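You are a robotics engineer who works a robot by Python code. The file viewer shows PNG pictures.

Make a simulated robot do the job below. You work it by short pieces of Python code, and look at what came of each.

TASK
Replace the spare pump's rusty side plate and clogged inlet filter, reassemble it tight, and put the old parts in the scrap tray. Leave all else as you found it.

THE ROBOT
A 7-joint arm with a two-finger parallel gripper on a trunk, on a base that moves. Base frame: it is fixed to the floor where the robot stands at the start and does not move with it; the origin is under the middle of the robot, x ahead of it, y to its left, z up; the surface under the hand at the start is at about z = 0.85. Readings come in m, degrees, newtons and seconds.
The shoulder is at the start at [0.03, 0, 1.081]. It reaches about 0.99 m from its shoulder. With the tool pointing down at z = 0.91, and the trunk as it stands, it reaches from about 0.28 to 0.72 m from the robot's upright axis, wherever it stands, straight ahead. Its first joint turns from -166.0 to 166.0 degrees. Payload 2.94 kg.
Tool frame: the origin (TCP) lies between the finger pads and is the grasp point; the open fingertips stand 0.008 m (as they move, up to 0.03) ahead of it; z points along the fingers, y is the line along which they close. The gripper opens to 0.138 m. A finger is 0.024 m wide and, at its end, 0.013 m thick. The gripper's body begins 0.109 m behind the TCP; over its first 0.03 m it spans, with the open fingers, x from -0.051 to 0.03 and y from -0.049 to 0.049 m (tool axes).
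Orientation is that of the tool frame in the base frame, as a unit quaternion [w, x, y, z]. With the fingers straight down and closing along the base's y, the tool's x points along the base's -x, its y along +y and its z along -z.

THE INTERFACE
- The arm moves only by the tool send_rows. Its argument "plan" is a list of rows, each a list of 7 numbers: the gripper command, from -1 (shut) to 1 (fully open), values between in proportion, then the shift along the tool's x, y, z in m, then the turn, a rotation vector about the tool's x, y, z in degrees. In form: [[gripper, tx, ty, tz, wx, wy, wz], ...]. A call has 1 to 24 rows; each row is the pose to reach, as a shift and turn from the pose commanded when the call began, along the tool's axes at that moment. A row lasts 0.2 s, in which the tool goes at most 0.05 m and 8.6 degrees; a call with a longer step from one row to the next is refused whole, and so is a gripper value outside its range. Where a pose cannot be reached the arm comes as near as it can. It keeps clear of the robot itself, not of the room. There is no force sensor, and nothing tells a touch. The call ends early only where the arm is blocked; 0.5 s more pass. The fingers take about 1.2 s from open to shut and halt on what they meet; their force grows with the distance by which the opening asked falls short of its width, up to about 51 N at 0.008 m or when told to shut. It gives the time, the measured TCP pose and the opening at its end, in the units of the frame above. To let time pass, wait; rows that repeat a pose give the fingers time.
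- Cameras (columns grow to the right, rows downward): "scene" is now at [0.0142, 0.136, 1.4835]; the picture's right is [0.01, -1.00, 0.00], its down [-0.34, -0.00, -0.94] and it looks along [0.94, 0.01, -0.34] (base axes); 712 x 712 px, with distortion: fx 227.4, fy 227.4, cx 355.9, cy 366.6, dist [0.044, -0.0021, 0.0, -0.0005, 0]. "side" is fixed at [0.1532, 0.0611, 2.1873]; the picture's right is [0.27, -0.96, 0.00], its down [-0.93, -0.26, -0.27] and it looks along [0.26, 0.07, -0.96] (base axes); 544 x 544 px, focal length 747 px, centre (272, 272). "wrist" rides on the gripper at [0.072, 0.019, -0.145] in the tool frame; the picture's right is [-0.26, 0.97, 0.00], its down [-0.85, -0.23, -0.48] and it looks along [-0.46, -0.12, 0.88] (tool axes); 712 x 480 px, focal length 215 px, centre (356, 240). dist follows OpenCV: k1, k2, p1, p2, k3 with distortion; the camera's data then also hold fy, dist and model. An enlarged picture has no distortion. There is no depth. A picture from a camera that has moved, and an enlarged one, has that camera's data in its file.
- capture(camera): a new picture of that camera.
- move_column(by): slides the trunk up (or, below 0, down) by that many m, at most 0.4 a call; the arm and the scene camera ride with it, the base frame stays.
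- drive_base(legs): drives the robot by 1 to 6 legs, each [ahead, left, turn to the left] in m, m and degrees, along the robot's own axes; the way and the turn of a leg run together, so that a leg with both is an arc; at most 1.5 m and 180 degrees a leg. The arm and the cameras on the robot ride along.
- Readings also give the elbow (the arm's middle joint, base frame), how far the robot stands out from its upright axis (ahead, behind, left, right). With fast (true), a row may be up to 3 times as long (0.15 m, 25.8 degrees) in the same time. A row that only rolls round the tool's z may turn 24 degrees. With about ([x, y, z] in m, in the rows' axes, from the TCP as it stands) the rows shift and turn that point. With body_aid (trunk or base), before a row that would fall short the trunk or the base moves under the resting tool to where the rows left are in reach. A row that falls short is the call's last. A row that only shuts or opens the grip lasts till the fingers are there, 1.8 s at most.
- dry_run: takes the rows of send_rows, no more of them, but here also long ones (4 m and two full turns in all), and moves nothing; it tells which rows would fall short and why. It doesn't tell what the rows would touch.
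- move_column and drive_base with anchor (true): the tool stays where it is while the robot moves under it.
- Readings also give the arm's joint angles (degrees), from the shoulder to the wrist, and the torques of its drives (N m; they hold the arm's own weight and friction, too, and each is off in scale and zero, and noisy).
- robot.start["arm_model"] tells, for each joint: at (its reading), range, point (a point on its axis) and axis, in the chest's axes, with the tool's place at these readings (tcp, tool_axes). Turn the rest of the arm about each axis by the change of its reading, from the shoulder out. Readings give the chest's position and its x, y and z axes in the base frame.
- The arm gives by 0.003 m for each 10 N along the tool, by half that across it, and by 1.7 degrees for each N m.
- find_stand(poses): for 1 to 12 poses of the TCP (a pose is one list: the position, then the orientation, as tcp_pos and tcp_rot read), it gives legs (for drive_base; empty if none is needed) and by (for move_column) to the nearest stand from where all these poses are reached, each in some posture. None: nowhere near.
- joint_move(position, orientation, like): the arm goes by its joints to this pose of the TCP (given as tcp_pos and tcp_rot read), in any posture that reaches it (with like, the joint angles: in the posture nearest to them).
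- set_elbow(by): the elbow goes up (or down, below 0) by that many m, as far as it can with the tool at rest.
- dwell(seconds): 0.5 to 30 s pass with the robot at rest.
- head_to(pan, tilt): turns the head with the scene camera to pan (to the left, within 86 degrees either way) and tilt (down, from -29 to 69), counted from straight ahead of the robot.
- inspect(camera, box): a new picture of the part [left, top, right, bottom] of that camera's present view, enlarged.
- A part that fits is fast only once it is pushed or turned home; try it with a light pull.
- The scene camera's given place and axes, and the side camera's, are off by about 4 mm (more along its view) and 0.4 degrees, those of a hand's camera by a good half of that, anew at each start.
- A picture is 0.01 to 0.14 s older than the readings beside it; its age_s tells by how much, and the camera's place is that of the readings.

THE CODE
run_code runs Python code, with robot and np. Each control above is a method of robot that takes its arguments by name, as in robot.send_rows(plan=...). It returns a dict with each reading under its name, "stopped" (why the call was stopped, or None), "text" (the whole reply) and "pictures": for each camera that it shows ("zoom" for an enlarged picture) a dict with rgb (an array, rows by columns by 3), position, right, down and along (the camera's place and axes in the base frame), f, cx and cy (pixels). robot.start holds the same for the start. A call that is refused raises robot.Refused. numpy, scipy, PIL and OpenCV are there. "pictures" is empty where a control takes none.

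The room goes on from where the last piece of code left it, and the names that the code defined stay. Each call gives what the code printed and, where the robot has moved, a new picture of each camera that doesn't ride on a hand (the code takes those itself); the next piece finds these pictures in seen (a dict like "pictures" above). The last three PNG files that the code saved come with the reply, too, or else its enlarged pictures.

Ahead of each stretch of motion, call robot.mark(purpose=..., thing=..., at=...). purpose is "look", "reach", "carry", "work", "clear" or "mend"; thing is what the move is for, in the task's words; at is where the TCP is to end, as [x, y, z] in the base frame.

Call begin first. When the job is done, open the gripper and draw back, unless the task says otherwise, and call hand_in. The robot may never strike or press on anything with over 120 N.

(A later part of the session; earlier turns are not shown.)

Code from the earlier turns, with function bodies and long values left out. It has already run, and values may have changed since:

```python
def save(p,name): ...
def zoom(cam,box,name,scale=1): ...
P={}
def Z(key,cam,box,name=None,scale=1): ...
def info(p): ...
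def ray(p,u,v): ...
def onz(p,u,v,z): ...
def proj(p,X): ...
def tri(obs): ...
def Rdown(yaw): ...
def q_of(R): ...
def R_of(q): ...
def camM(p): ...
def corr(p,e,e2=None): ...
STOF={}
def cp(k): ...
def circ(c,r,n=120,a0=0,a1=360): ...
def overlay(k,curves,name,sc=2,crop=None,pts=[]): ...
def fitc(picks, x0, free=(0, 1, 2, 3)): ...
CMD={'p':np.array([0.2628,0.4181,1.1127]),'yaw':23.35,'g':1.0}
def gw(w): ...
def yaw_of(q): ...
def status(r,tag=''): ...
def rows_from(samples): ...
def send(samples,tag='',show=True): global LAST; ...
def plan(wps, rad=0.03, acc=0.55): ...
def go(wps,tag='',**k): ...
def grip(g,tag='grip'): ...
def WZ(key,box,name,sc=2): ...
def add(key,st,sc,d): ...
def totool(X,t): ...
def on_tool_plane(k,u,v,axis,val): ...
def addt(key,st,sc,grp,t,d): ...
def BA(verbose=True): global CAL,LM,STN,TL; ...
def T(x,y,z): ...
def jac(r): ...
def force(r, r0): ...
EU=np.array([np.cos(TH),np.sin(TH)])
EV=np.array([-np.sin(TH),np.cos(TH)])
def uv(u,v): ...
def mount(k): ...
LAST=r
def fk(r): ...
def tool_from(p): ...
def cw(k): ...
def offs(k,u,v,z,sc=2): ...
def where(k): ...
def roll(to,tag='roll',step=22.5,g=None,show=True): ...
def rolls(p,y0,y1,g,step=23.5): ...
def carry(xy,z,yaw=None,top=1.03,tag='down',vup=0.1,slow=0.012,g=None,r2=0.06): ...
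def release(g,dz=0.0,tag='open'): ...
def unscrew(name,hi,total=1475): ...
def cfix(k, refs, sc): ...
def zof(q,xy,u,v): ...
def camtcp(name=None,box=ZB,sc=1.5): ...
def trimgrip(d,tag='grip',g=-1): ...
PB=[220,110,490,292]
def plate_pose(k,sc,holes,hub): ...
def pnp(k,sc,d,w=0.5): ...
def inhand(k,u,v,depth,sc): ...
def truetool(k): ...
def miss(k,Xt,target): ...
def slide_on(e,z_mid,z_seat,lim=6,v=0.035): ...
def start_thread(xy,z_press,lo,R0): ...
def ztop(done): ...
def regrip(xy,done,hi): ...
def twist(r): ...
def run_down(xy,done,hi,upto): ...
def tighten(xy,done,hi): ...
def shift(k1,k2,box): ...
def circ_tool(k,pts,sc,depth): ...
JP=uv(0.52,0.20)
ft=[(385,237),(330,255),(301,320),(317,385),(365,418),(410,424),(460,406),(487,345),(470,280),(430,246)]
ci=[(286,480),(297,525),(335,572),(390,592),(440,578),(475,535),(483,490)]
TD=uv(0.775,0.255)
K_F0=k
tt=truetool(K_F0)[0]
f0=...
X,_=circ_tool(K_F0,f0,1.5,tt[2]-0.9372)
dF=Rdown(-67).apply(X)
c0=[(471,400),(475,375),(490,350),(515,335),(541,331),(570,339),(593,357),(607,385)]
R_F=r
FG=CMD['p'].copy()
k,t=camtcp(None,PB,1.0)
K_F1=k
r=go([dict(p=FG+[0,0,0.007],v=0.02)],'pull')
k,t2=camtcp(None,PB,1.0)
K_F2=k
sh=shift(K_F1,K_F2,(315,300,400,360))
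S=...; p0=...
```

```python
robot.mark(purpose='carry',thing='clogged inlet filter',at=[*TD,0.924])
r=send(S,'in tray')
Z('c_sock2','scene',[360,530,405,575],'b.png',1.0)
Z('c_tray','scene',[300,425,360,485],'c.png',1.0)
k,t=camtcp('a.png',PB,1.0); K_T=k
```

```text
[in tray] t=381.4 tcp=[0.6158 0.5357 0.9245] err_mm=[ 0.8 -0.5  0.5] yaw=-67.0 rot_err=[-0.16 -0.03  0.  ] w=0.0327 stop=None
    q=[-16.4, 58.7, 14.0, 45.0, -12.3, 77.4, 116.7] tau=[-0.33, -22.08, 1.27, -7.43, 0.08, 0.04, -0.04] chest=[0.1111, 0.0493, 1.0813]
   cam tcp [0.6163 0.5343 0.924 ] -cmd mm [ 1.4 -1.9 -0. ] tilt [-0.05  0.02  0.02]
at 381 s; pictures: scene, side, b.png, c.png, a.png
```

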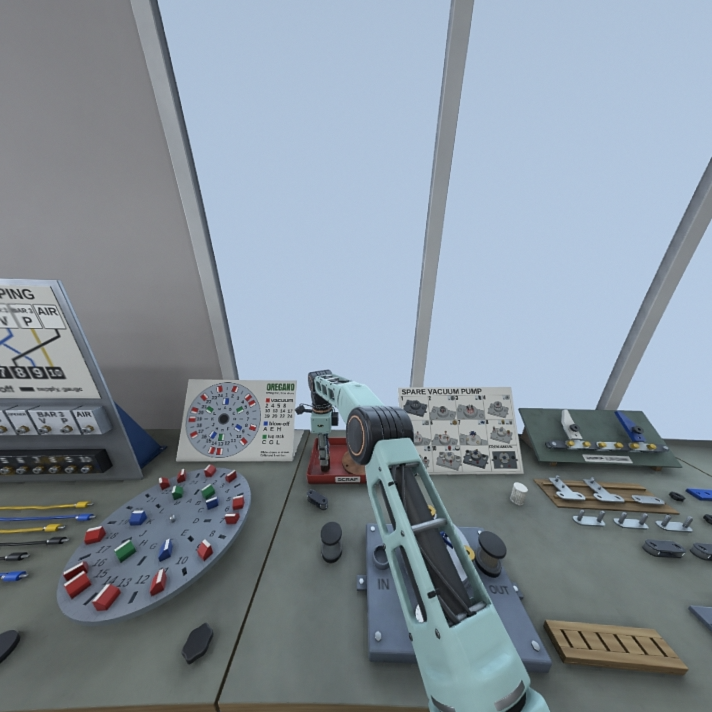

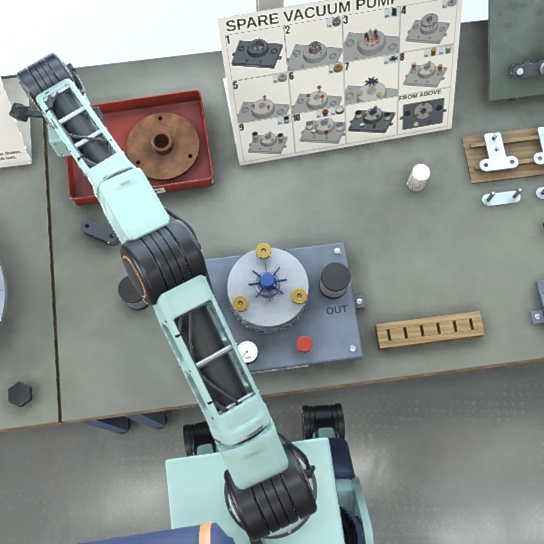

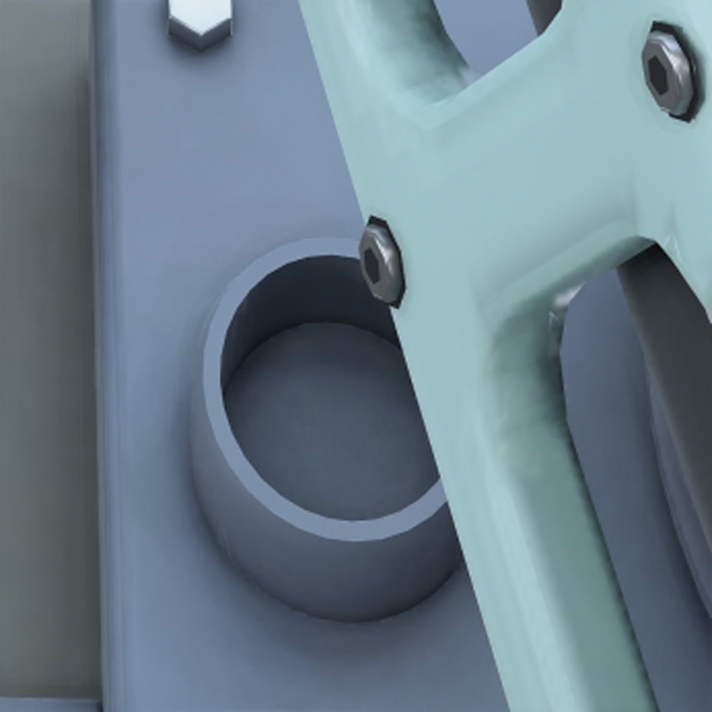

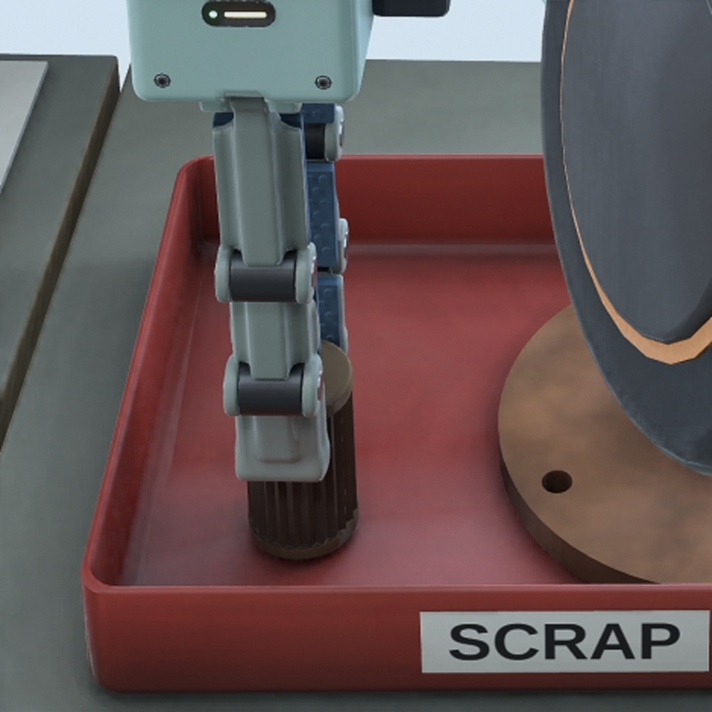

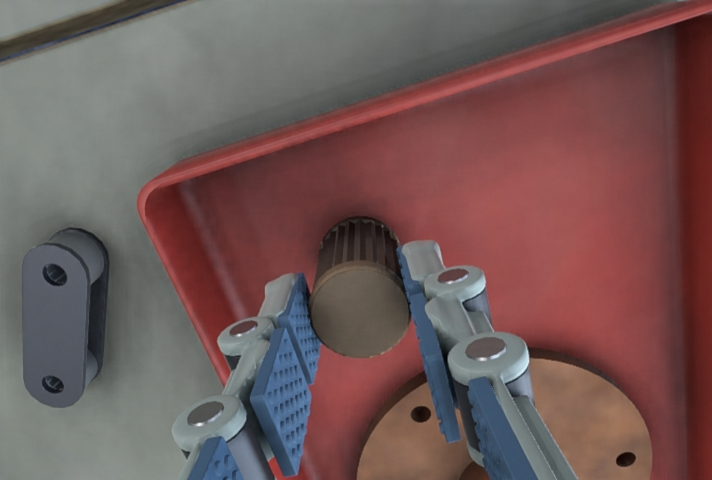

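```python
STOF['c_sock2']='c_sock2'; STOF['c_tray']='c_tray'
rim=[(330,255),(270,268),(235,305),(219,380),(240,450),(290,505),(355,521),(400,511),(435,484)]
flo=[(228,385),(255,347),(290,328),(325,322),(360,327),(395,345)]
x,_=fitc([('c_sock2',1,rim)],(0.418,0.265,0.8975,0.0174),(0,1,3)); print(x,_)
print('floor',fitc([('c_sock2',1,flo)],(x[0],x[1],0.883,x[3]),(2,)))
top=[(325,340),(345,352),(354,378),(345,402),(330,411)]
foot=[(249,520),(260,546),(300,560),(335,551),(357,522)]
x,_=fitc([('c_tray',1,top)],(0.616,0.535,0.9105,0.016),(0,1)); print(x,_)
print('foot',fitc([('c_tray',1,foot)],(x[0],x[1],0.855,0.0163),(2,)))
hole=onz(cp('c_tray'),557,482,0.8655); print(hole)
```

```text
[0.418  0.265  0.8975 0.0176] 0.24
floor (array([0.418 , 0.265 , 0.8823, 0.0176]), np.float64(0.21))
[0.6143 0.5317 0.9105 0.016 ] 0.81
foot (array([0.6143, 0.5317, 0.8588, 0.0163]), np.float64(1.58))
[0.65112402 0.46697801 0.8655    ]
at 381 s; pictures: none, as the robot has not moved
```

```python
R0=LAST
r=send([(CMD['p']+[0,0,-0.0022],CMD['yaw'],CMD['g'])],'touch'); force(r,R0)
robot.mark(purpose='clear',thing='clogged inlet filter',at=[*TD,0.99])
release(gw(0.05))
NF=np.array([0.7585,-0.057])
p0=CMD['p'].copy()
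mid=uv(0.64,0.02)
S=plan([dict(p=[p0[0],p0[1],1.02],r=0.04,v=0.2),dict(p=[*mid,1.05],r=0.12),dict(p=[*NF,0.99],g=gw(0.054),r=0.035),dict(p=[*NF,0.955],v=0.12)])
print(len(S)); print(robot.dry_run(plan=rows_from(S[:24]))['text'][:300])
for s in S: print(s[0].round(3), np.round([s[0][:2]@EU,s[0][:2]@EV],3))
```

```text
[touch] t=381.8 tcp=[0.616  0.5354 0.922 ] err_mm=[ 1.  -0.8  0.2] yaw=-67.0 rot_err=[-0.16 -0.03  0.  ] w=0.0327 stop=None
    q=[-16.4, 58.8, 14.0, 45.0, -12.3, 77.3, 116.7] tau=[-0.35, -21.37, 1.14, -7.49, 0.04, -0.17, -0.03] chest=[0.111, 0.0493, 1.0813]
    F [ 0.8  0.7 -1. ] M [-0.05  0.03 -0.01]
[open] t=382.6 tcp=[0.6155 0.5352 0.9217] err_mm=[ 0.5 -1.  -0.1] yaw=-67.0 rot_err=[-0.16 -0.03  0.  ] w=0.0506 stop=None
    q=[-16.4, 58.7, 14.0, 45.3, -12.3, 77.2, 116.7] tau=[-0.26, -21.36, 1.52, -7.57, 0.02, 0.03, 0.01] chest=[0.111, 0.0493, 1.0813]
19
every row is in reach
[0.615 0.536 0.938] [0.775 0.255]
[0.615 0.536 0.973] [0.775 0.255]
[0.614 0.527 1.01 ] [0.77  0.247]
[0.609 0.488 1.025] [0.751 0.213]
[0.604 0.445 1.03 ] [0.729 0.175]
[0.598 0.401 1.035] [0.707 0.137]
[0.594 0.357 1.04 ] [0.686 0.098]
[0.594 0.313 1.042] [0.669 0.057]
[0.6   0.269 1.042] [0.657 0.015]
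[0.611 0.226 1.039] [ 0.651 -0.029]
[0.627 0.185 1.034] [ 0.65  -0.073]
[0.648 0.147 1.028] [ 0.654 -0.117]
[0.668 0.108 1.021] [ 0.658 -0.16 ]
[0.689 0.07  1.013] [ 0.662 -0.204]
[0.71  0.031 1.006] [ 0.667 -0.247]
[ 0.731 -0.007  0.999] [ 0.671 -0.291]
[ 0.752 -0.045  0.992] [ 0.675 -0.333]
[ 0.758 -0.057  0.969] [ 0.677 -0.347]
[ 0.758 -0.057  0.955] [ 0.677 -0.347]
at 383 s; pictures: scene, side
```

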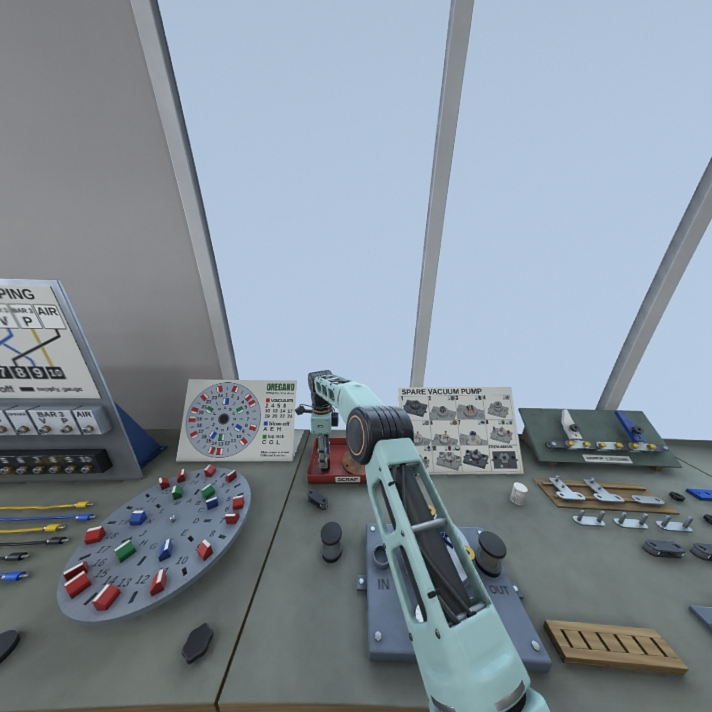

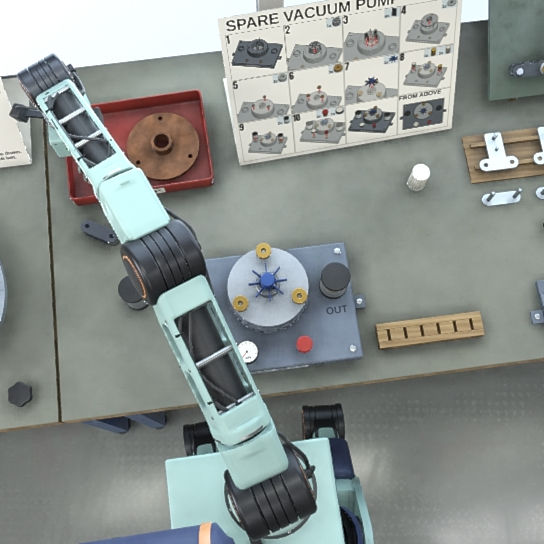

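```python
robot.mark(purpose='reach',thing='new inlet filter',at=[*NF,0.919])
S=plan([dict(p=[p0[0],p0[1],1.02],r=0.04,v=0.2),dict(p=[*mid,1.045],r=0.12),dict(p=[*NF,0.985],g=gw(0.054),r=0.035),dict(p=[*NF,0.931],r=0.004,v=0.15),dict(p=[*NF,0.919],v=0.05)])
print(len(S))
r=send(S,'at new filter')
k,t=camtcp('a.png',PB,1.5); K_N0=k
```

```text
20
[at new filter] t=387.0 tcp=[ 0.7589 -0.0571  0.9184] err_mm=[ 0.4 -0.1 -0.6] yaw=-67.0 rot_err=[ 0.1  -0.06 -0.32] w=0.0536 stop=None
    q=[37.9, 49.0, 7.2, 63.5, -5.7, 67.8, 59.6] tau=[-0.3, -20.46, 0.32, -7.27, 0.01, -0.12, 0.07] chest=[0.1111, 0.0493, 1.0808]
   cam tcp [ 0.7586 -0.0575  0.9191] -cmd mm [ 0.1 -0.5  0.1] tilt [ 0.23 -0.05 -0.21]
at 387 s; pictures: scene, side, a.png
```

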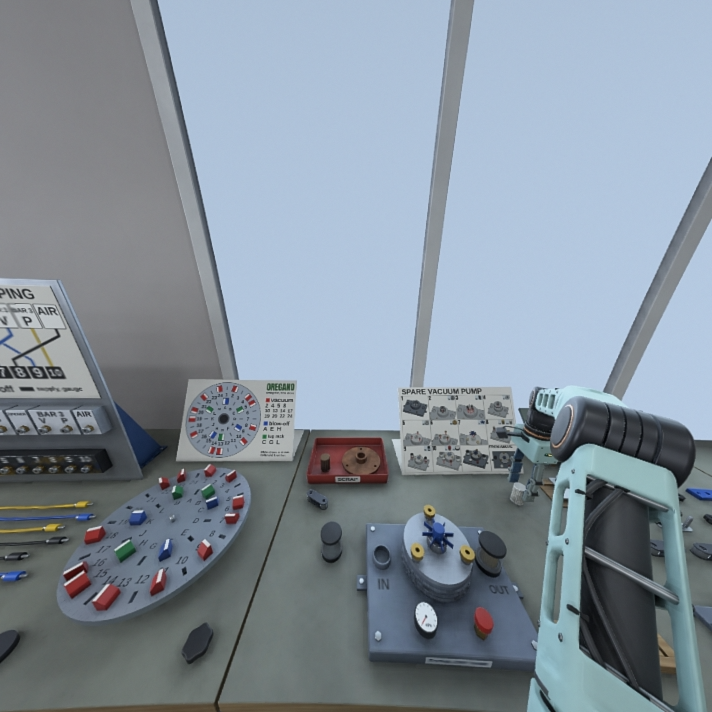

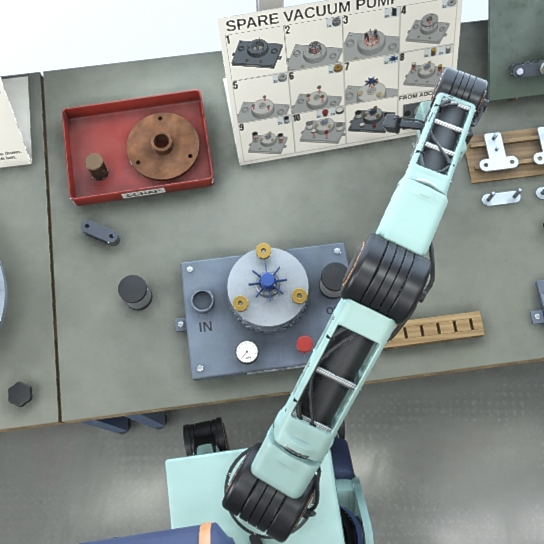

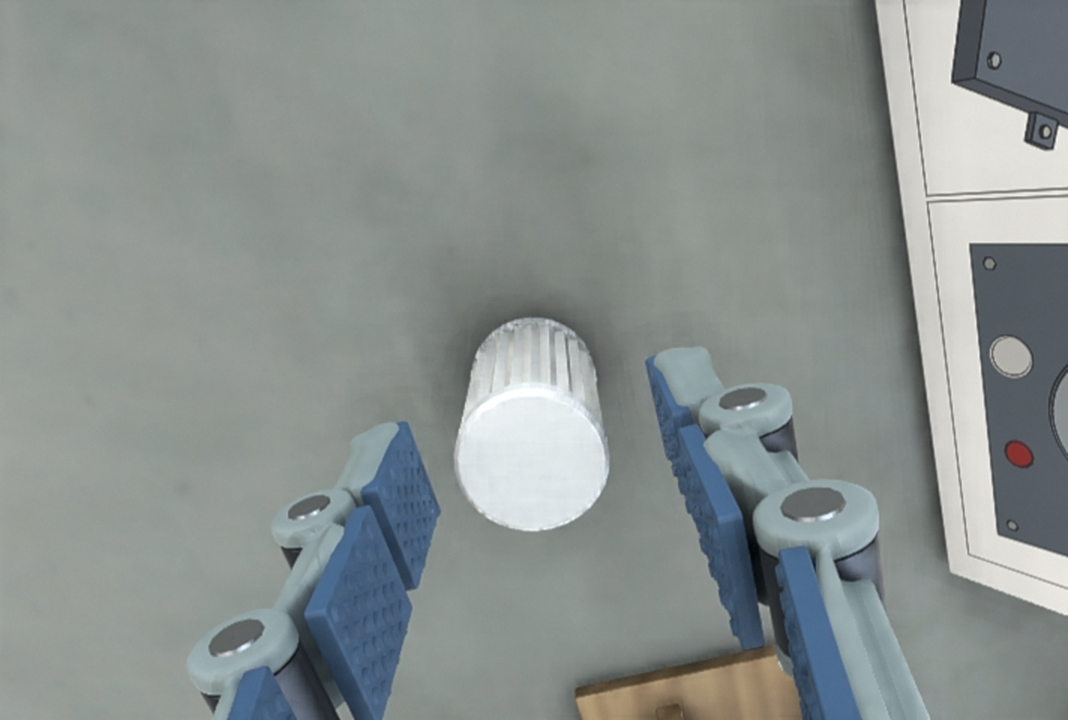

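```python
n0=[(455,462),(466,497),(494,522),(532,531),(572,521),(600,495),(610,459),(600,422),(570,397),(533,389),(494,399),(465,425)]
X,_=circ_tool(K_N0,n0,1.5,0.013); dN=Rdown(-67).apply(X); print(dN)
robot.mark(purpose='reach',thing='new inlet filter',at=[*(NF+dN[:2]),0.919])
r=trimgrip(dN[:2]); R_N=r
k,t=camtcp(None,PB,1.0); K_N1=k
assert 0.030<r['grip_width']<0.035
SKC=np.array([0.4179,0.2658])
robot.mark(purpose='carry',thing='new inlet filter',at=[*SKC,0.973])
p0=CMD['p'].copy()
S=plan([dict(p=[p0[0],p0[1],0.935],v=0.1,r=0.003),dict(p=[p0[0],p0[1],1.03],r=0.05),dict(p=[*uv(0.635,0.02),1.06],r=0.12),dict(p=[*SKC,1.04],r=0.035),dict(p=[*SKC,0.985],r=0.004,v=0.15),dict(p=[*SKC,0.973],v=0.05)])
for s in S: print(s[0].round(3), np.round([s[0][:2]@EU,s[0][:2]@EV],3),'foot z',round(s[0][2]-0.068,3),'d pump',np.linalg.norm(s[0][:2]-LM['S'][:2]).round(3),'d nutC',np.linalg.norm(s[0][:2]-LM['C'][:2]).round(3))
```

```text
depth 0.013 tool xy,r mm [ 1.8 -0.9 16.3] res 0.25
[-0.0015123  0.0013418 -0.013    ]
[grip] t=387.9 tcp=[ 0.7555 -0.0558  0.9187] err_mm=[-1.5 -0.1 -0.3] yaw=-67.0 rot_err=[ 0.1  -0.06 -0.32] w=0.0328 stop=None
    q=[37.8, 48.5, 7.2, 64.4, -5.7, 67.4, 59.7] tau=[-0.25, -20.31, 0.68, -7.29, 0.06, -0.01, 0.05] chest=[0.111, 0.0493, 1.0808]
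   cam tcp [ 0.7575 -0.0551  0.9208] -cmd mm [0.5 0.6 1.8] tilt [ 0.2  -0.14 -0.3 ]
[ 0.757 -0.056  0.934] [ 0.676 -0.345] foot z 0.866 d pump 0.361 d nutC 0.335
[ 0.757 -0.056  0.964] [ 0.676 -0.345] foot z 0.896 d pump 0.361 d nutC 0.335
[ 0.755 -0.052  1.007] [ 0.675 -0.341] foot z 0.939 d pump 0.357 d nutC 0.331
[ 0.739 -0.023  1.032] [ 0.672 -0.309] foot z 0.964 d pump 0.328 d nutC 0.3
[0.718 0.014 1.037] [ 0.667 -0.266] foot z 0.969 d pump 0.29 d nutC 0.259
[0.697 0.052 1.04 ] [ 0.662 -0.223] foot z 0.972 d pump 0.254 d nutC 0.219
[0.675 0.09  1.044] [ 0.657 -0.179] foot z 0.976 d pump 0.221 d nutC 0.181
[0.654 0.128 1.047] [ 0.652 -0.136] foot z 0.979 d pump 0.192 d nutC 0.146
[0.633 0.166 1.051] [ 0.648 -0.093] foot z 0.983 d pump 0.169 d nutC 0.116
[0.611 0.204 1.054] [ 0.643 -0.05 ] foot z 0.986 d pump 0.154 d nutC 0.097
[0.583 0.236 1.056] [ 0.629 -0.009] foot z 0.988 d pump 0.143 d nutC 0.088
[0.546 0.258 1.055] [0.603 0.026] foot z 0.987 d pump 0.13 d nutC 0.084
[0.503 0.265 1.051] [0.567 0.049] foot z 0.983 d pump 0.116 d nutC 0.088
[0.46  0.266 1.045] [0.527 0.066] foot z 0.977 d pump 0.11 d nutC 0.105
[0.423 0.266 1.032] [0.493 0.081] foot z 0.964 d pump 0.117 d nutC 0.129
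[0.418 0.266 1.002] [0.488 0.082] foot z 0.934 d pump 0.119 d nutC 0.132
[0.418 0.266 0.982] [0.488 0.082] foot z 0.914 d pump 0.119 d nutC 0.132
[0.418 0.266 0.973] [0.488 0.082] foot z 0.905 d pump 0.119 d nutC 0.132
at 388 s; pictures: scene, side, 473_zoom.png
```

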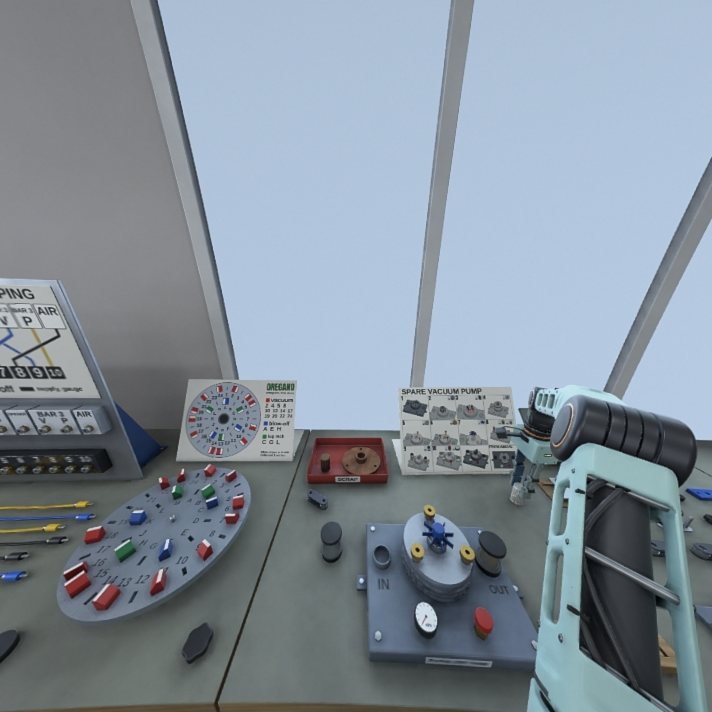

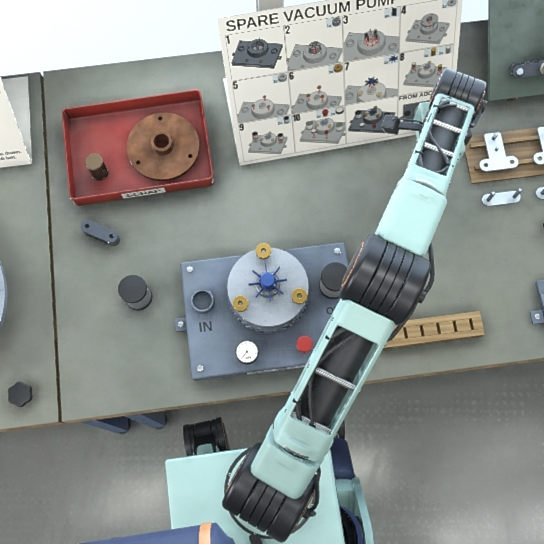

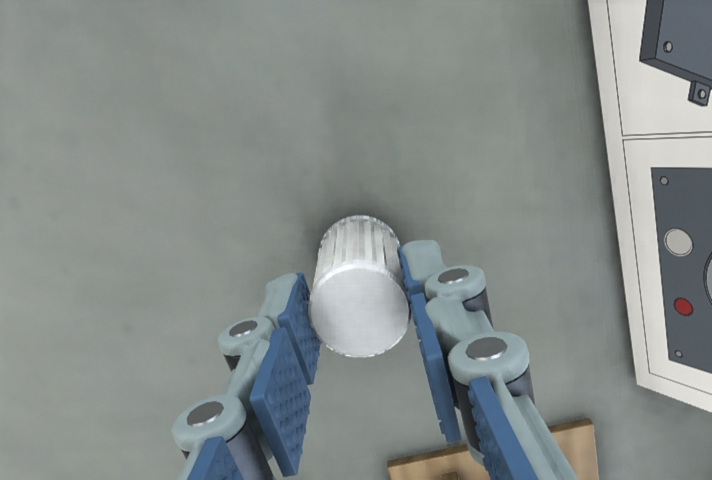

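```python
r=send(S,'over socket'); R_N=r
k,t=camtcp('a.png',PB,1.5); K_N2=k
Z('c_ins','scene',[360,525,405,570],'b.png',1.0)
```

```text
[over socket] t=392.0 tcp=[0.4165 0.2671 0.9728] err_mm=[-1.4  1.3 -0.2] yaw=-67.0 rot_err=[ 0.1  -0.06 -0.32] w=0.0328 stop=None
    q=[4.7, 2.9, 18.5, 126.2, -1.2, 50.9, 105.1] tau=[-0.22, -7.77, -0.04, -6.41, -0.04, -0.16, 0.01] chest=[0.1114, 0.0489, 1.0807]
   cam tcp [0.418  0.2666 0.9736] -cmd mm [0.1 0.8 0.6] tilt [ 0.16 -0.12 -0.27]
at 392 s; pictures: scene, side, a.png, b.png
```

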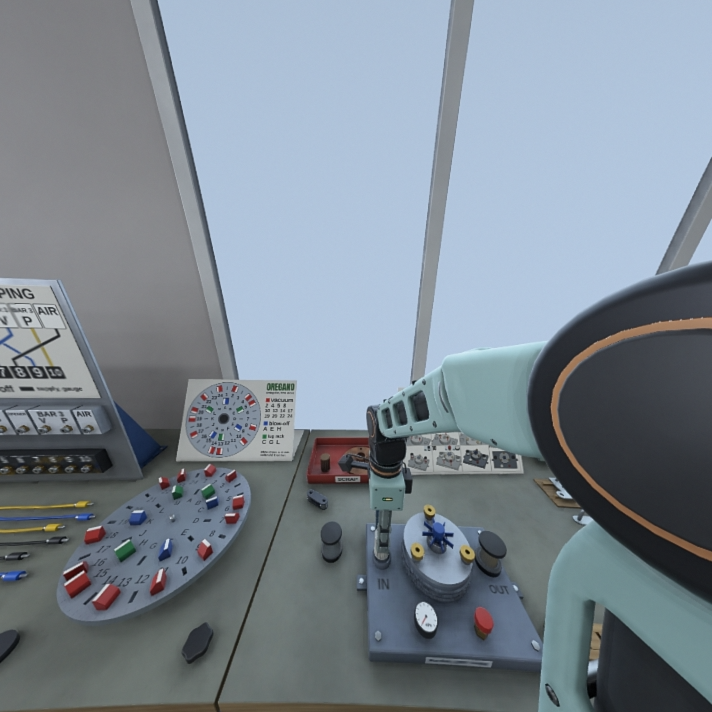

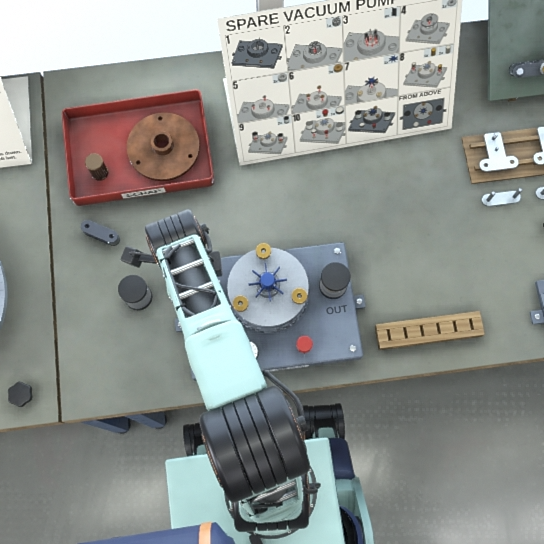

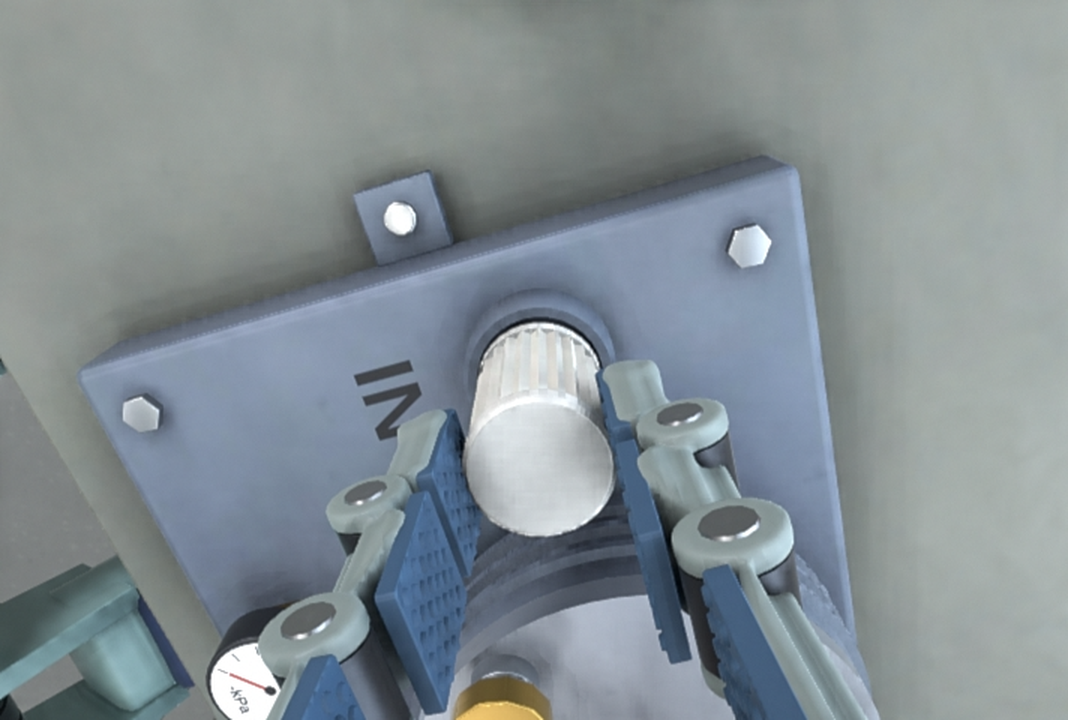

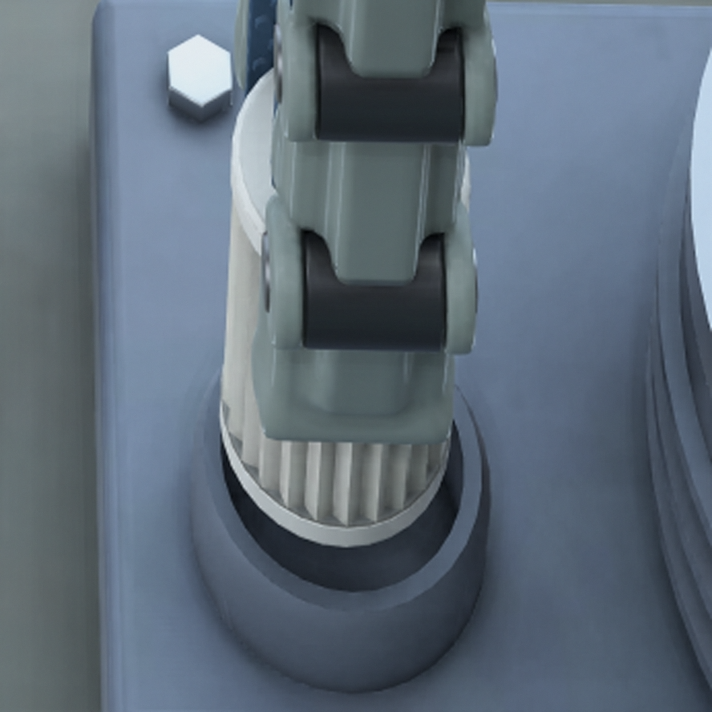

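```python
pnp(K_N2,1.5,{'bBL':(749,246),'tL':(400,218),'bFL':(142,413)}); tt,RR=truetool(K_N2); print(tt)
n2=[(466,468),(476,503),(503,527),(540,536),(578,526),(605,500),(614,465),(604,428),(576,403),(540,395),(503,404),(475,431)]
Xn,_=circ_tool(K_N2,n2,1.5,0.0135)
nf=[(483,360),(497,339),(518,326),(542,321),(566,327),(586,342),(598,362)]
Xf,_=circ_tool(K_N2,nf,1.5,0.0685)
e=miss(K_N2,Xn+[0,0,0.055],LM['SK'])
STOF['c_ins']='c_ins'
rim2=[(219,450),(240,520),(290,575),(355,592),(400,582),(440,550),(463,490),(460,445)]
fo=[(224,445),(245,490),(290,533),(345,547),(395,534),(432,500),(448,465)]
a,_=fitc([('c_ins',1,rim2)],(0.418,0.265,0.8975,0.0175),(0,1,3)); print(a,_)
b,_=fitc([('c_ins',1,fo)],(0.418,0.265,tt[2]-0.0685,0.0163),(0,1,3)); print(b,_,(a-b)[:2]*1e3)
```

```text
pnp [-0.2 -0.1 -0.1] res 0.17
[0.41771536 0.26666784 0.97366534]
   depth 0.0135 tool xy,r mm [-0.   0.2 16. ] res 0.5
   depth 0.0685 tool xy,r mm [-0.4  0.  16.1] res 0.14
   tool [0.4177 0.2667 0.9737] -cmd [-0.2  0.9  0.7] target - part mm [ 0.2 -2.2 -7.7]
[0.4179 0.2648 0.8975 0.0175] 0.15
[0.4176 0.2661 0.9052 0.0166] 0.16 [ 0.3 -1.3]
at 392 s; pictures: none, as the robot has not moved
```

```python
robot.mark(purpose='carry',thing='new inlet filter',at=[0.418,0.264,0.950])
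ok=slide_on(np.array([0.0002,-0.0019,0]),0.9605,0.9505,lim=7)
if ok:
    robot.mark(purpose='work',thing='new inlet filter',at=[0.418,0.264,0.943])
    p=CMD['p'].copy()
    r=go([dict(p=[p[0],p[1],0.9425],v=0.025)],'press'); force(r,R_N)
k,t=camtcp('a.png',PB,1.0); K_N3=k
```

```text
[start] t=393.0 tcp=[0.4168 0.2645 0.96  ] err_mm=[-1.3  0.4 -0.5] yaw=-67.0 rot_err=[ 0.1  -0.06 -0.32] w=0.0328 stop=None
    q=[4.7, 4.1, 18.3, 127.4, -1.8, 48.6, 105.2] tau=[-0.16, -8.14, -0.05, -6.42, -0.04, -0.04, 0.01] chest=[0.1116, 0.049, 1.0807]
    F [-0.5 -0.4  1.1] M [ 0.03 -0.03 -0.  ]
[seat] t=393.6 tcp=[0.4175 0.265  0.9512] err_mm=[-0.6  0.9  0.7] yaw=-67.0 rot_err=[ 0.19 -0.13 -0.25] w=0.0328 stop=None
    q=[4.6, 5.1, 18.1, 128.0, -2.0, 47.0, 105.3] tau=[0.87, -8.51, -0.73, -5.39, -0.25, 0.03, -0.01] chest=[0.1114, 0.049, 1.0807]
    F [-0.7 -3.1  0.3] M [ 0.42 -0.22  0.01]
[press] t=394.1 tcp=[0.4174 0.2651 0.951 ] err_mm=[-0.7  1.   8.5] yaw=-67.0 rot_err=[ 0.13 -0.22 -0.25] w=0.0328 stop=None
    q=[4.5, 5.4, 18.1, 127.9, -2.2, 46.9, 105.6] tau=[-0.27, -1.91, -0.12, -1.67, -0.21, -0.7, 0.02] chest=[0.1102, 0.049, 1.0811]
    F [  1.1   0.9 -19.5] M [-0.05 -0.23 -0.  ]
   cam tcp [0.4192 0.2642 0.9522] -cmd mm [1.1 0.1 9.7] tilt [ 0.26 -0.13 -0.35]
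at 394 s; pictures: scene, side, a.png
```

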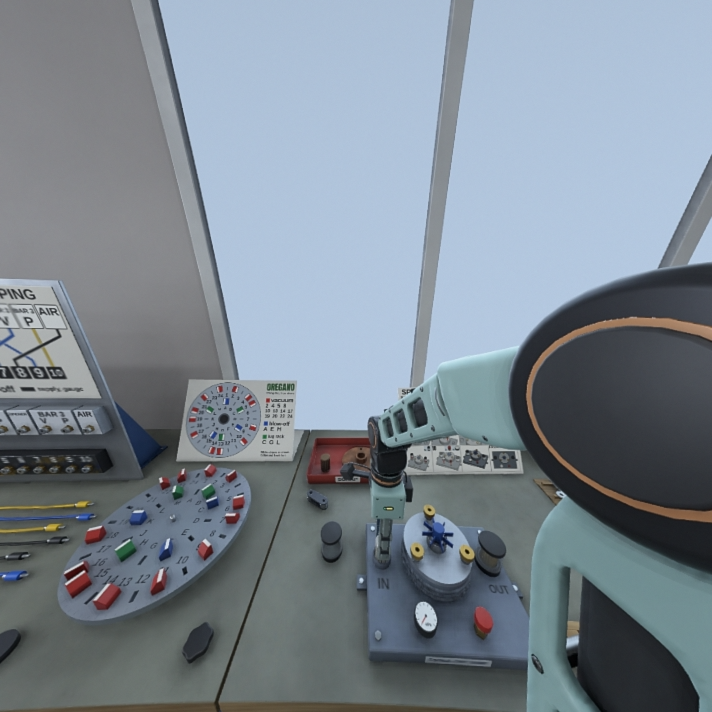

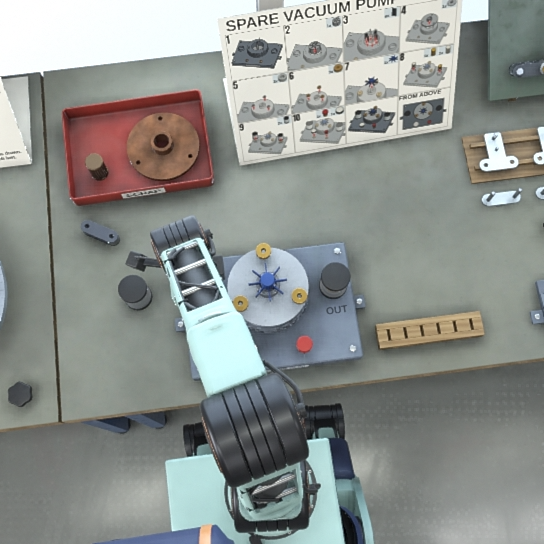

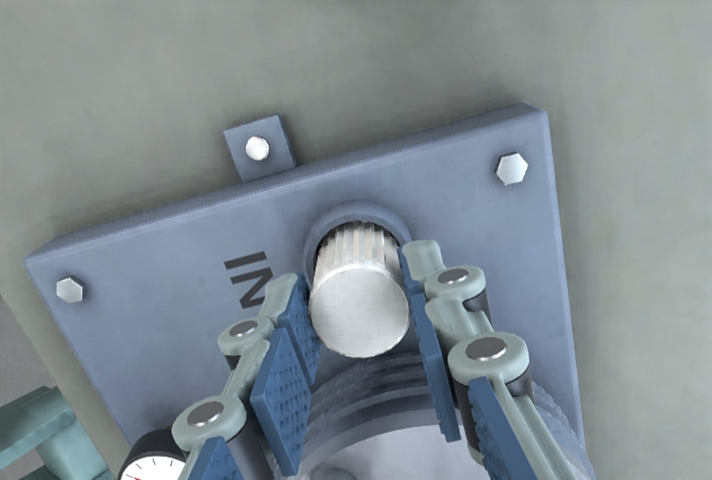

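```python
pnp(K_N3,1.0,{'bBL':(512,168),'tL':(257,148),'bFL':(69,290)}); print(truetool(K_N3)[0])
robot.mark(purpose='work',thing='new inlet filter',at=[p[0],p[1],0.953])
r=go([dict(p=[p[0],p[1],0.9532],v=0.03)],'pull'); force(r,R_N)
k,t=camtcp(None,PB,1.0); K_N4=k
for nm,b in dict(bBL=(490,148,535,190),bFL=(48,270,92,310),tL=(235,128,280,168),filt=(320,222,400,300)).items(): print(nm,shift(K_N3,K_N4,b))
```

```text
pnp [-0.6 -0.3  0.9] res 0.37
[0.41858607 0.26391026 0.95122636]
[pull] t=394.9 tcp=[0.4186 0.2643 0.9523] err_mm=[ 0.5  0.2 -0.9] yaw=-67.0 rot_err=[ 0.1  -0.06 -0.41] w=0.0328 stop=None
    q=[4.5, 4.9, 18.1, 127.8, -2.0, 47.4, 105.4] tau=[-0.32, -8.18, 0.18, -6.4, -0.05, -0.04, 0.02] chest=[0.1128, 0.0491, 1.0802]
    F [-0.8 -0.1  1.1] M [-0.05 -0.11 -0.01]
   cam tcp [0.4182 0.2646 0.9528] -cmd mm [ 0.2  0.5 -0.4] tilt [ 0.04 -0.06 -0.28]
bBL (-0.95, -0.96, 0.994)
bFL (2.52, -2.02, 0.967)
tL (1.03, -0.95, 0.996)
filt (-0.05, -0.87, 0.991)
at 395 s; pictures: scene, side, 485_zoom.png
```

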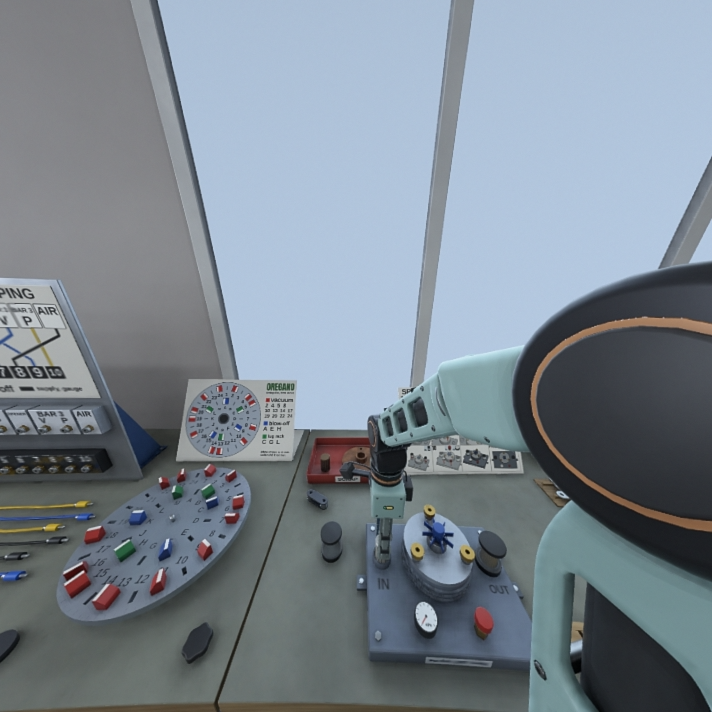

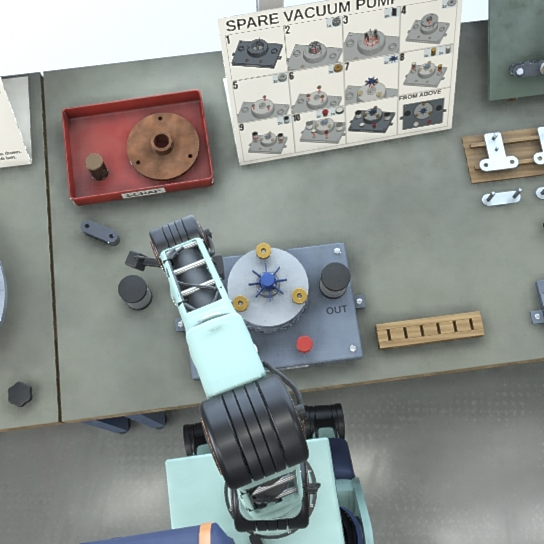

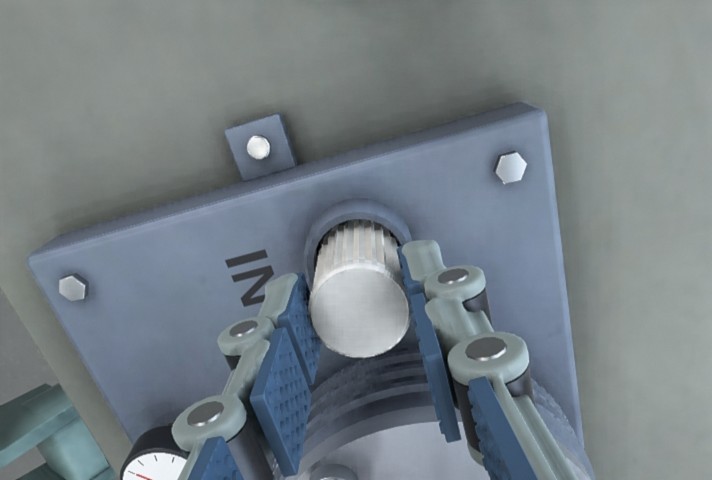

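```python
robot.mark(purpose='work',thing='new inlet filter',at=[0.418,0.2646,0.937])
q=np.array([0.418,0.2645])
r=go([dict(p=[*q,0.972],v=0.05)],'clear')
k,t=camtcp(None,PB,1.0); K_N5=k
r=go([dict(p=[*q,0.9605],v=0.03)],'enter'); F=force(r,R_N)
if F[2]>-7:
    r=go([dict(p=[*q,0.9365],v=0.03)],'press'); force(r,R_N)
k,t=camtcp('a.png',PB,1.0); K_N6=k
for nm,b in dict(bBL=(490,148,535,190),bFL=(48,270,92,310),tL=(235,128,280,168),top=(320,300,400,362)).items(): print(nm,shift(K_N3,K_N6,b))
```

```text
[clear] t=395.7 tcp=[0.4167 0.2634 0.9742] err_mm=[-1.3 -1.1  2.2] yaw=-67.0 rot_err=[ 0.1  -0.06 -0.41] w=0.0328 stop=None
    q=[4.6, 2.8, 18.0, 126.3, -1.1, 51.0, 104.6] tau=[0.05, -7.77, -0.13, -6.59, -0.06, -0.05, 0.01] chest=[0.1129, 0.0492, 1.0805]
   cam tcp [0.4189 0.2644 0.9735] -cmd mm [ 0.9 -0.1  1.5] tilt [ 0.1  -0.1  -0.43]
[enter] t=396.3 tcp=[0.4189 0.2638 0.9607] err_mm=[ 0.9 -0.7  0.2] yaw=-67.0 rot_err=[ 0.1  -0.06 -0.41] w=0.0328 stop=None
    q=[4.4, 4.0, 18.0, 127.2, -1.7, 48.9, 105.1] tau=[-0.65, -8.55, 0.02, -6.49, -0.04, -0.05, 0.09] chest=[0.1129, 0.0492, 1.0805]
    F [-1.1 -0.1  1.7] M [-0.07 -0.21 -0.07]
[press] t=397.5 tcp=[0.418  0.2651 0.9503] err_mm=[ 0.   0.6 13.8] yaw=-67.0 rot_err=[-0.03 -0.25 -0.41] w=0.0328 stop=None
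    q=[4.0, 5.6, 17.9, 127.7, -2.5, 46.8, 106.0] tau=[-0.65, 2.09, -0.15, 1.14, 0.0, -1.5, 0.06] chest=[0.1103, 0.048, 1.0804]
    F [  2.5   2.8 -33.4] M [ 0.09 -0.37 -0.05]
   cam tcp [0.4202 0.2647 0.9512] -cmd mm [ 2.2  0.2 14.7] tilt [ 0.05 -0.34 -0.28]
bBL (-0.99, 0.67, 0.988)
bFL (-0.89, 0.76, 0.988)
tL (-0.96, 0.61, 0.99)
top (0.02, 0.08, 0.999)
at 398 s; pictures: scene, side, a.png
```

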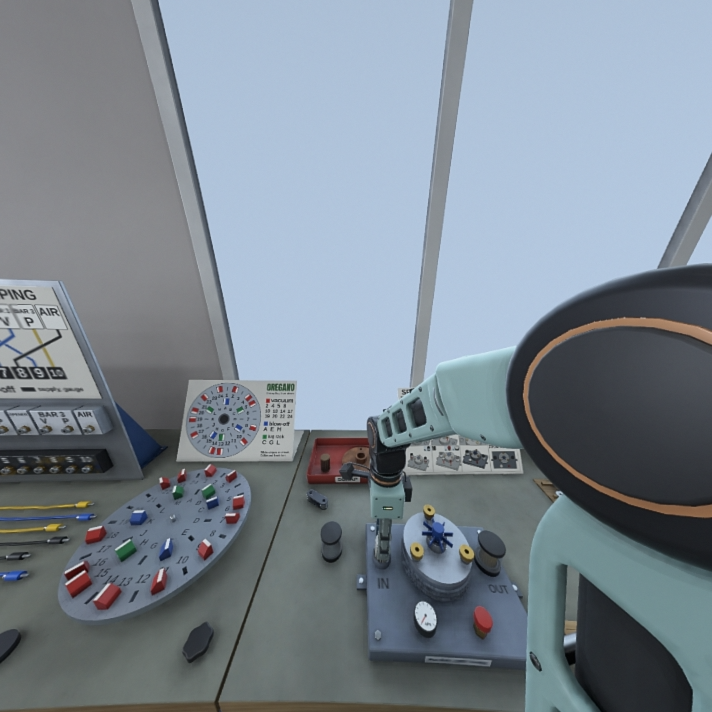

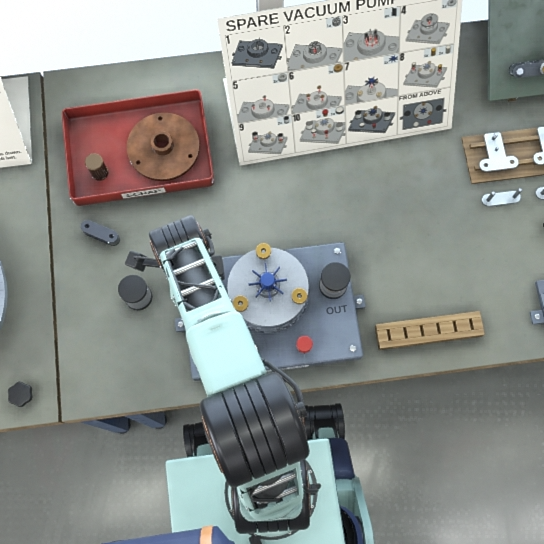

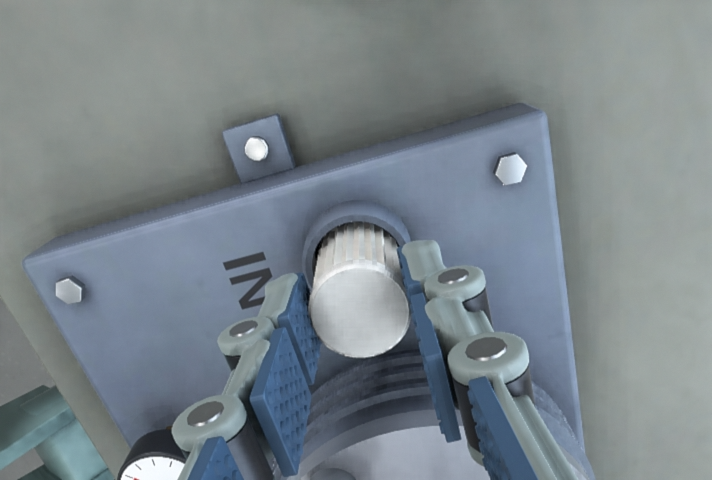

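```python
robot.mark(purpose='work',thing='new inlet filter',at=[*q,0.952])
r=go([dict(p=[*q,0.9495],v=0.03,r=0.0005),dict(p=[*q,0.9520],v=0.008)],'pull'); force(r,R_N)
k,t=camtcp(None,PB,1.0); K_N7=k
for nm,b in dict(bBL=(490,148,535,190),bFL=(48,270,92,310),tL=(235,128,280,168),top=(320,300,400,362)).items(): print(nm,shift(K_N6,K_N7,b))
```

```text
[pull] t=398.7 tcp=[0.4166 0.2646 0.9517] err_mm=[-1.4  0.1 -0.3] yaw=-67.0 rot_err=[ 0.1  -0.06 -0.41] w=0.0328 stop=None
    q=[4.0, 4.9, 17.8, 127.9, -2.1, 47.3, 105.7] tau=[-0.94, -8.51, 0.19, -6.29, -0.01, 0.01, 0.07] chest=[0.112, 0.0494, 1.0808]
    F [-1.6  0.1  1.6] M [-0.11 -0.26 -0.05]
   cam tcp [0.417  0.2637 0.9534] -cmd mm [-1.  -0.8  1.4] tilt [ 0.14 -0.17 -0.3 ]
bBL (1.78, 1.03, 0.987)
bFL (4.81, -0.12, 0.984)
tL (3.44, 0.97, 0.985)
top (0.07, 0.05, 0.999)
at 399 s; pictures: scene, side, 494_zoom.png
```

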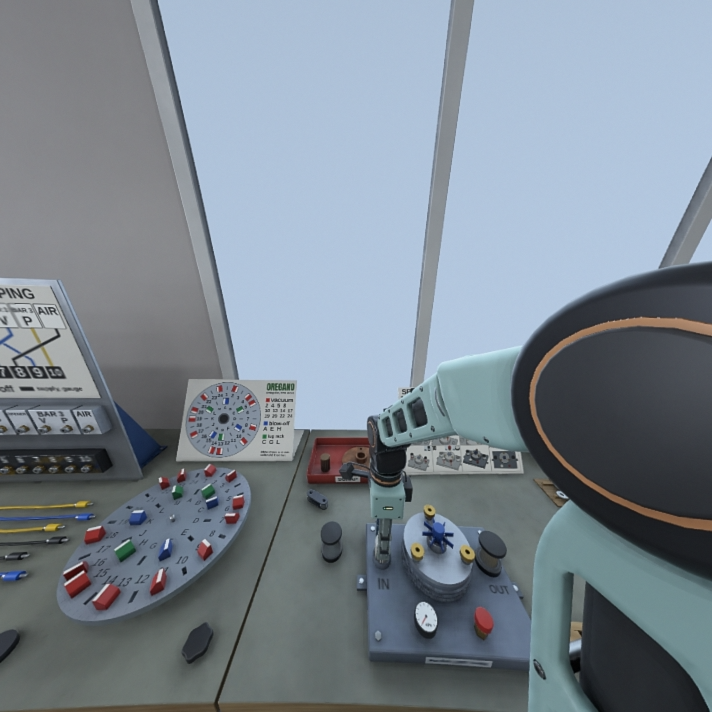

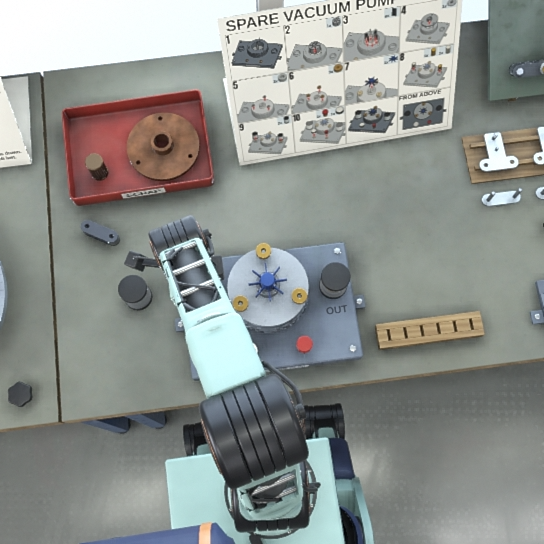

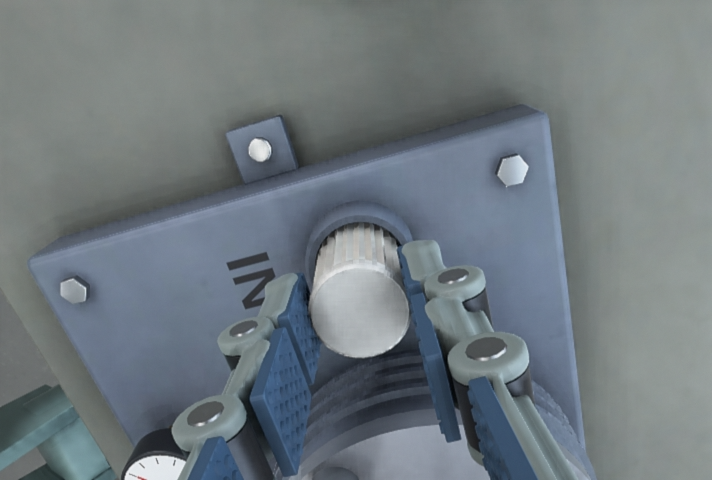

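```python
import cv2
def find(kref,uvref,k,guess,h=17,m=22,sc_ref=1.0):
    a=cv2.cvtColor(P[kref]['rgb'],cv2.COLOR_RGB2GRAY).astype(np.float32); b=cv2.cvtColor(P[k]['rgb'],cv2.COLOR_RGB2GRAY).astype(np.float32)
    T=cv2.getRectSubPix(a,(2*h+1,2*h+1),(uvref[0]/sc_ref,uvref[1]/sc_ref)); g=np.round(guess).astype(int)
    Sx=cv2.getRectSubPix(b,(2*(h+m)+1,2*(h+m)+1),(float(g[0]),float(g[1]))); res=cv2.matchTemplate(Sx,T,cv2.TM_CCOEFF_NORMED); _,mx,_,l=cv2.minMaxLoc(res)
    sub=lambda v:0.5*(v[0]-v[2])/(v[0]-2*v[1]+v[2])
    return (g[0]+l[0]-m+sub(res[l[1],l[0]-1:l[0]+2]),g[1]+l[1]-m+sub(res[l[1]-1:l[1]+2,l[0]]))
REF={'bBL':(771,254),'tL':(387.5,219.5),'bFL':(104,431)}
def autopnp(k):
    q0=cw(k); d={n:find(K_F0,uv_,k,proj(q0,LM[n][None])[0],sc_ref=1.5) for n,uv_ in REF.items()}
    pnp(k,1.0,d,w=0.25); return truetool(k)
for nm in ('K_F1','K_N2','K_N3','K_N4','K_N5','K_N6','K_N7'):
    tp,RR=autopnp(globals()[nm]); foot=tp+RR.apply([-0.0002,0.0001,0.0685]); print(nm,tp.round(4),'foot - socket mm',((foot-[0.4182,0.2647,0.8823])*1e3).round(1))
```

```text
pnp [-0.1  0.6 -0. ] res 0.29
K_F1 [0.4177 0.2652 0.951 ] foot - socket mm [-0.3  0.2  0.2]
   pnp [-0.2 -0.4  0.5] res 0.23
K_N2 [0.4178 0.2667 0.9729] foot - socket mm [-0.   2.1 22.1]
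   pnp [-0.7 -0.2  0.8] res 0.22
K_N3 [0.4185 0.2639 0.9513] foot - socket mm [ 0.6 -0.6  0.5]
   pnp [ 0.1  0.6 -0.3] res 0.24
K_N4 [0.4185 0.2642 0.9533] foot - socket mm [ 0.5 -0.6  2.5]
   pnp [-0.4 -0.4  0.2] res 0.39
K_N5 [0.4186 0.2646 0.9731] foot - socket mm [ 0.6 -0.1 22.3]
   pnp [-1.5  0.1 -0.1] res 0.25
K_N6 [0.4186 0.2645 0.9513] foot - socket mm [ 0.9 -0.3  0.5]
   pnp [ 0.6 -1.   0. ] res 0.27
K_N7 [0.4175 0.2648 0.9528] foot - socket mm [-0.3  0.2  2. ]
at 399 s; pictures: none, as the robot has not moved
```

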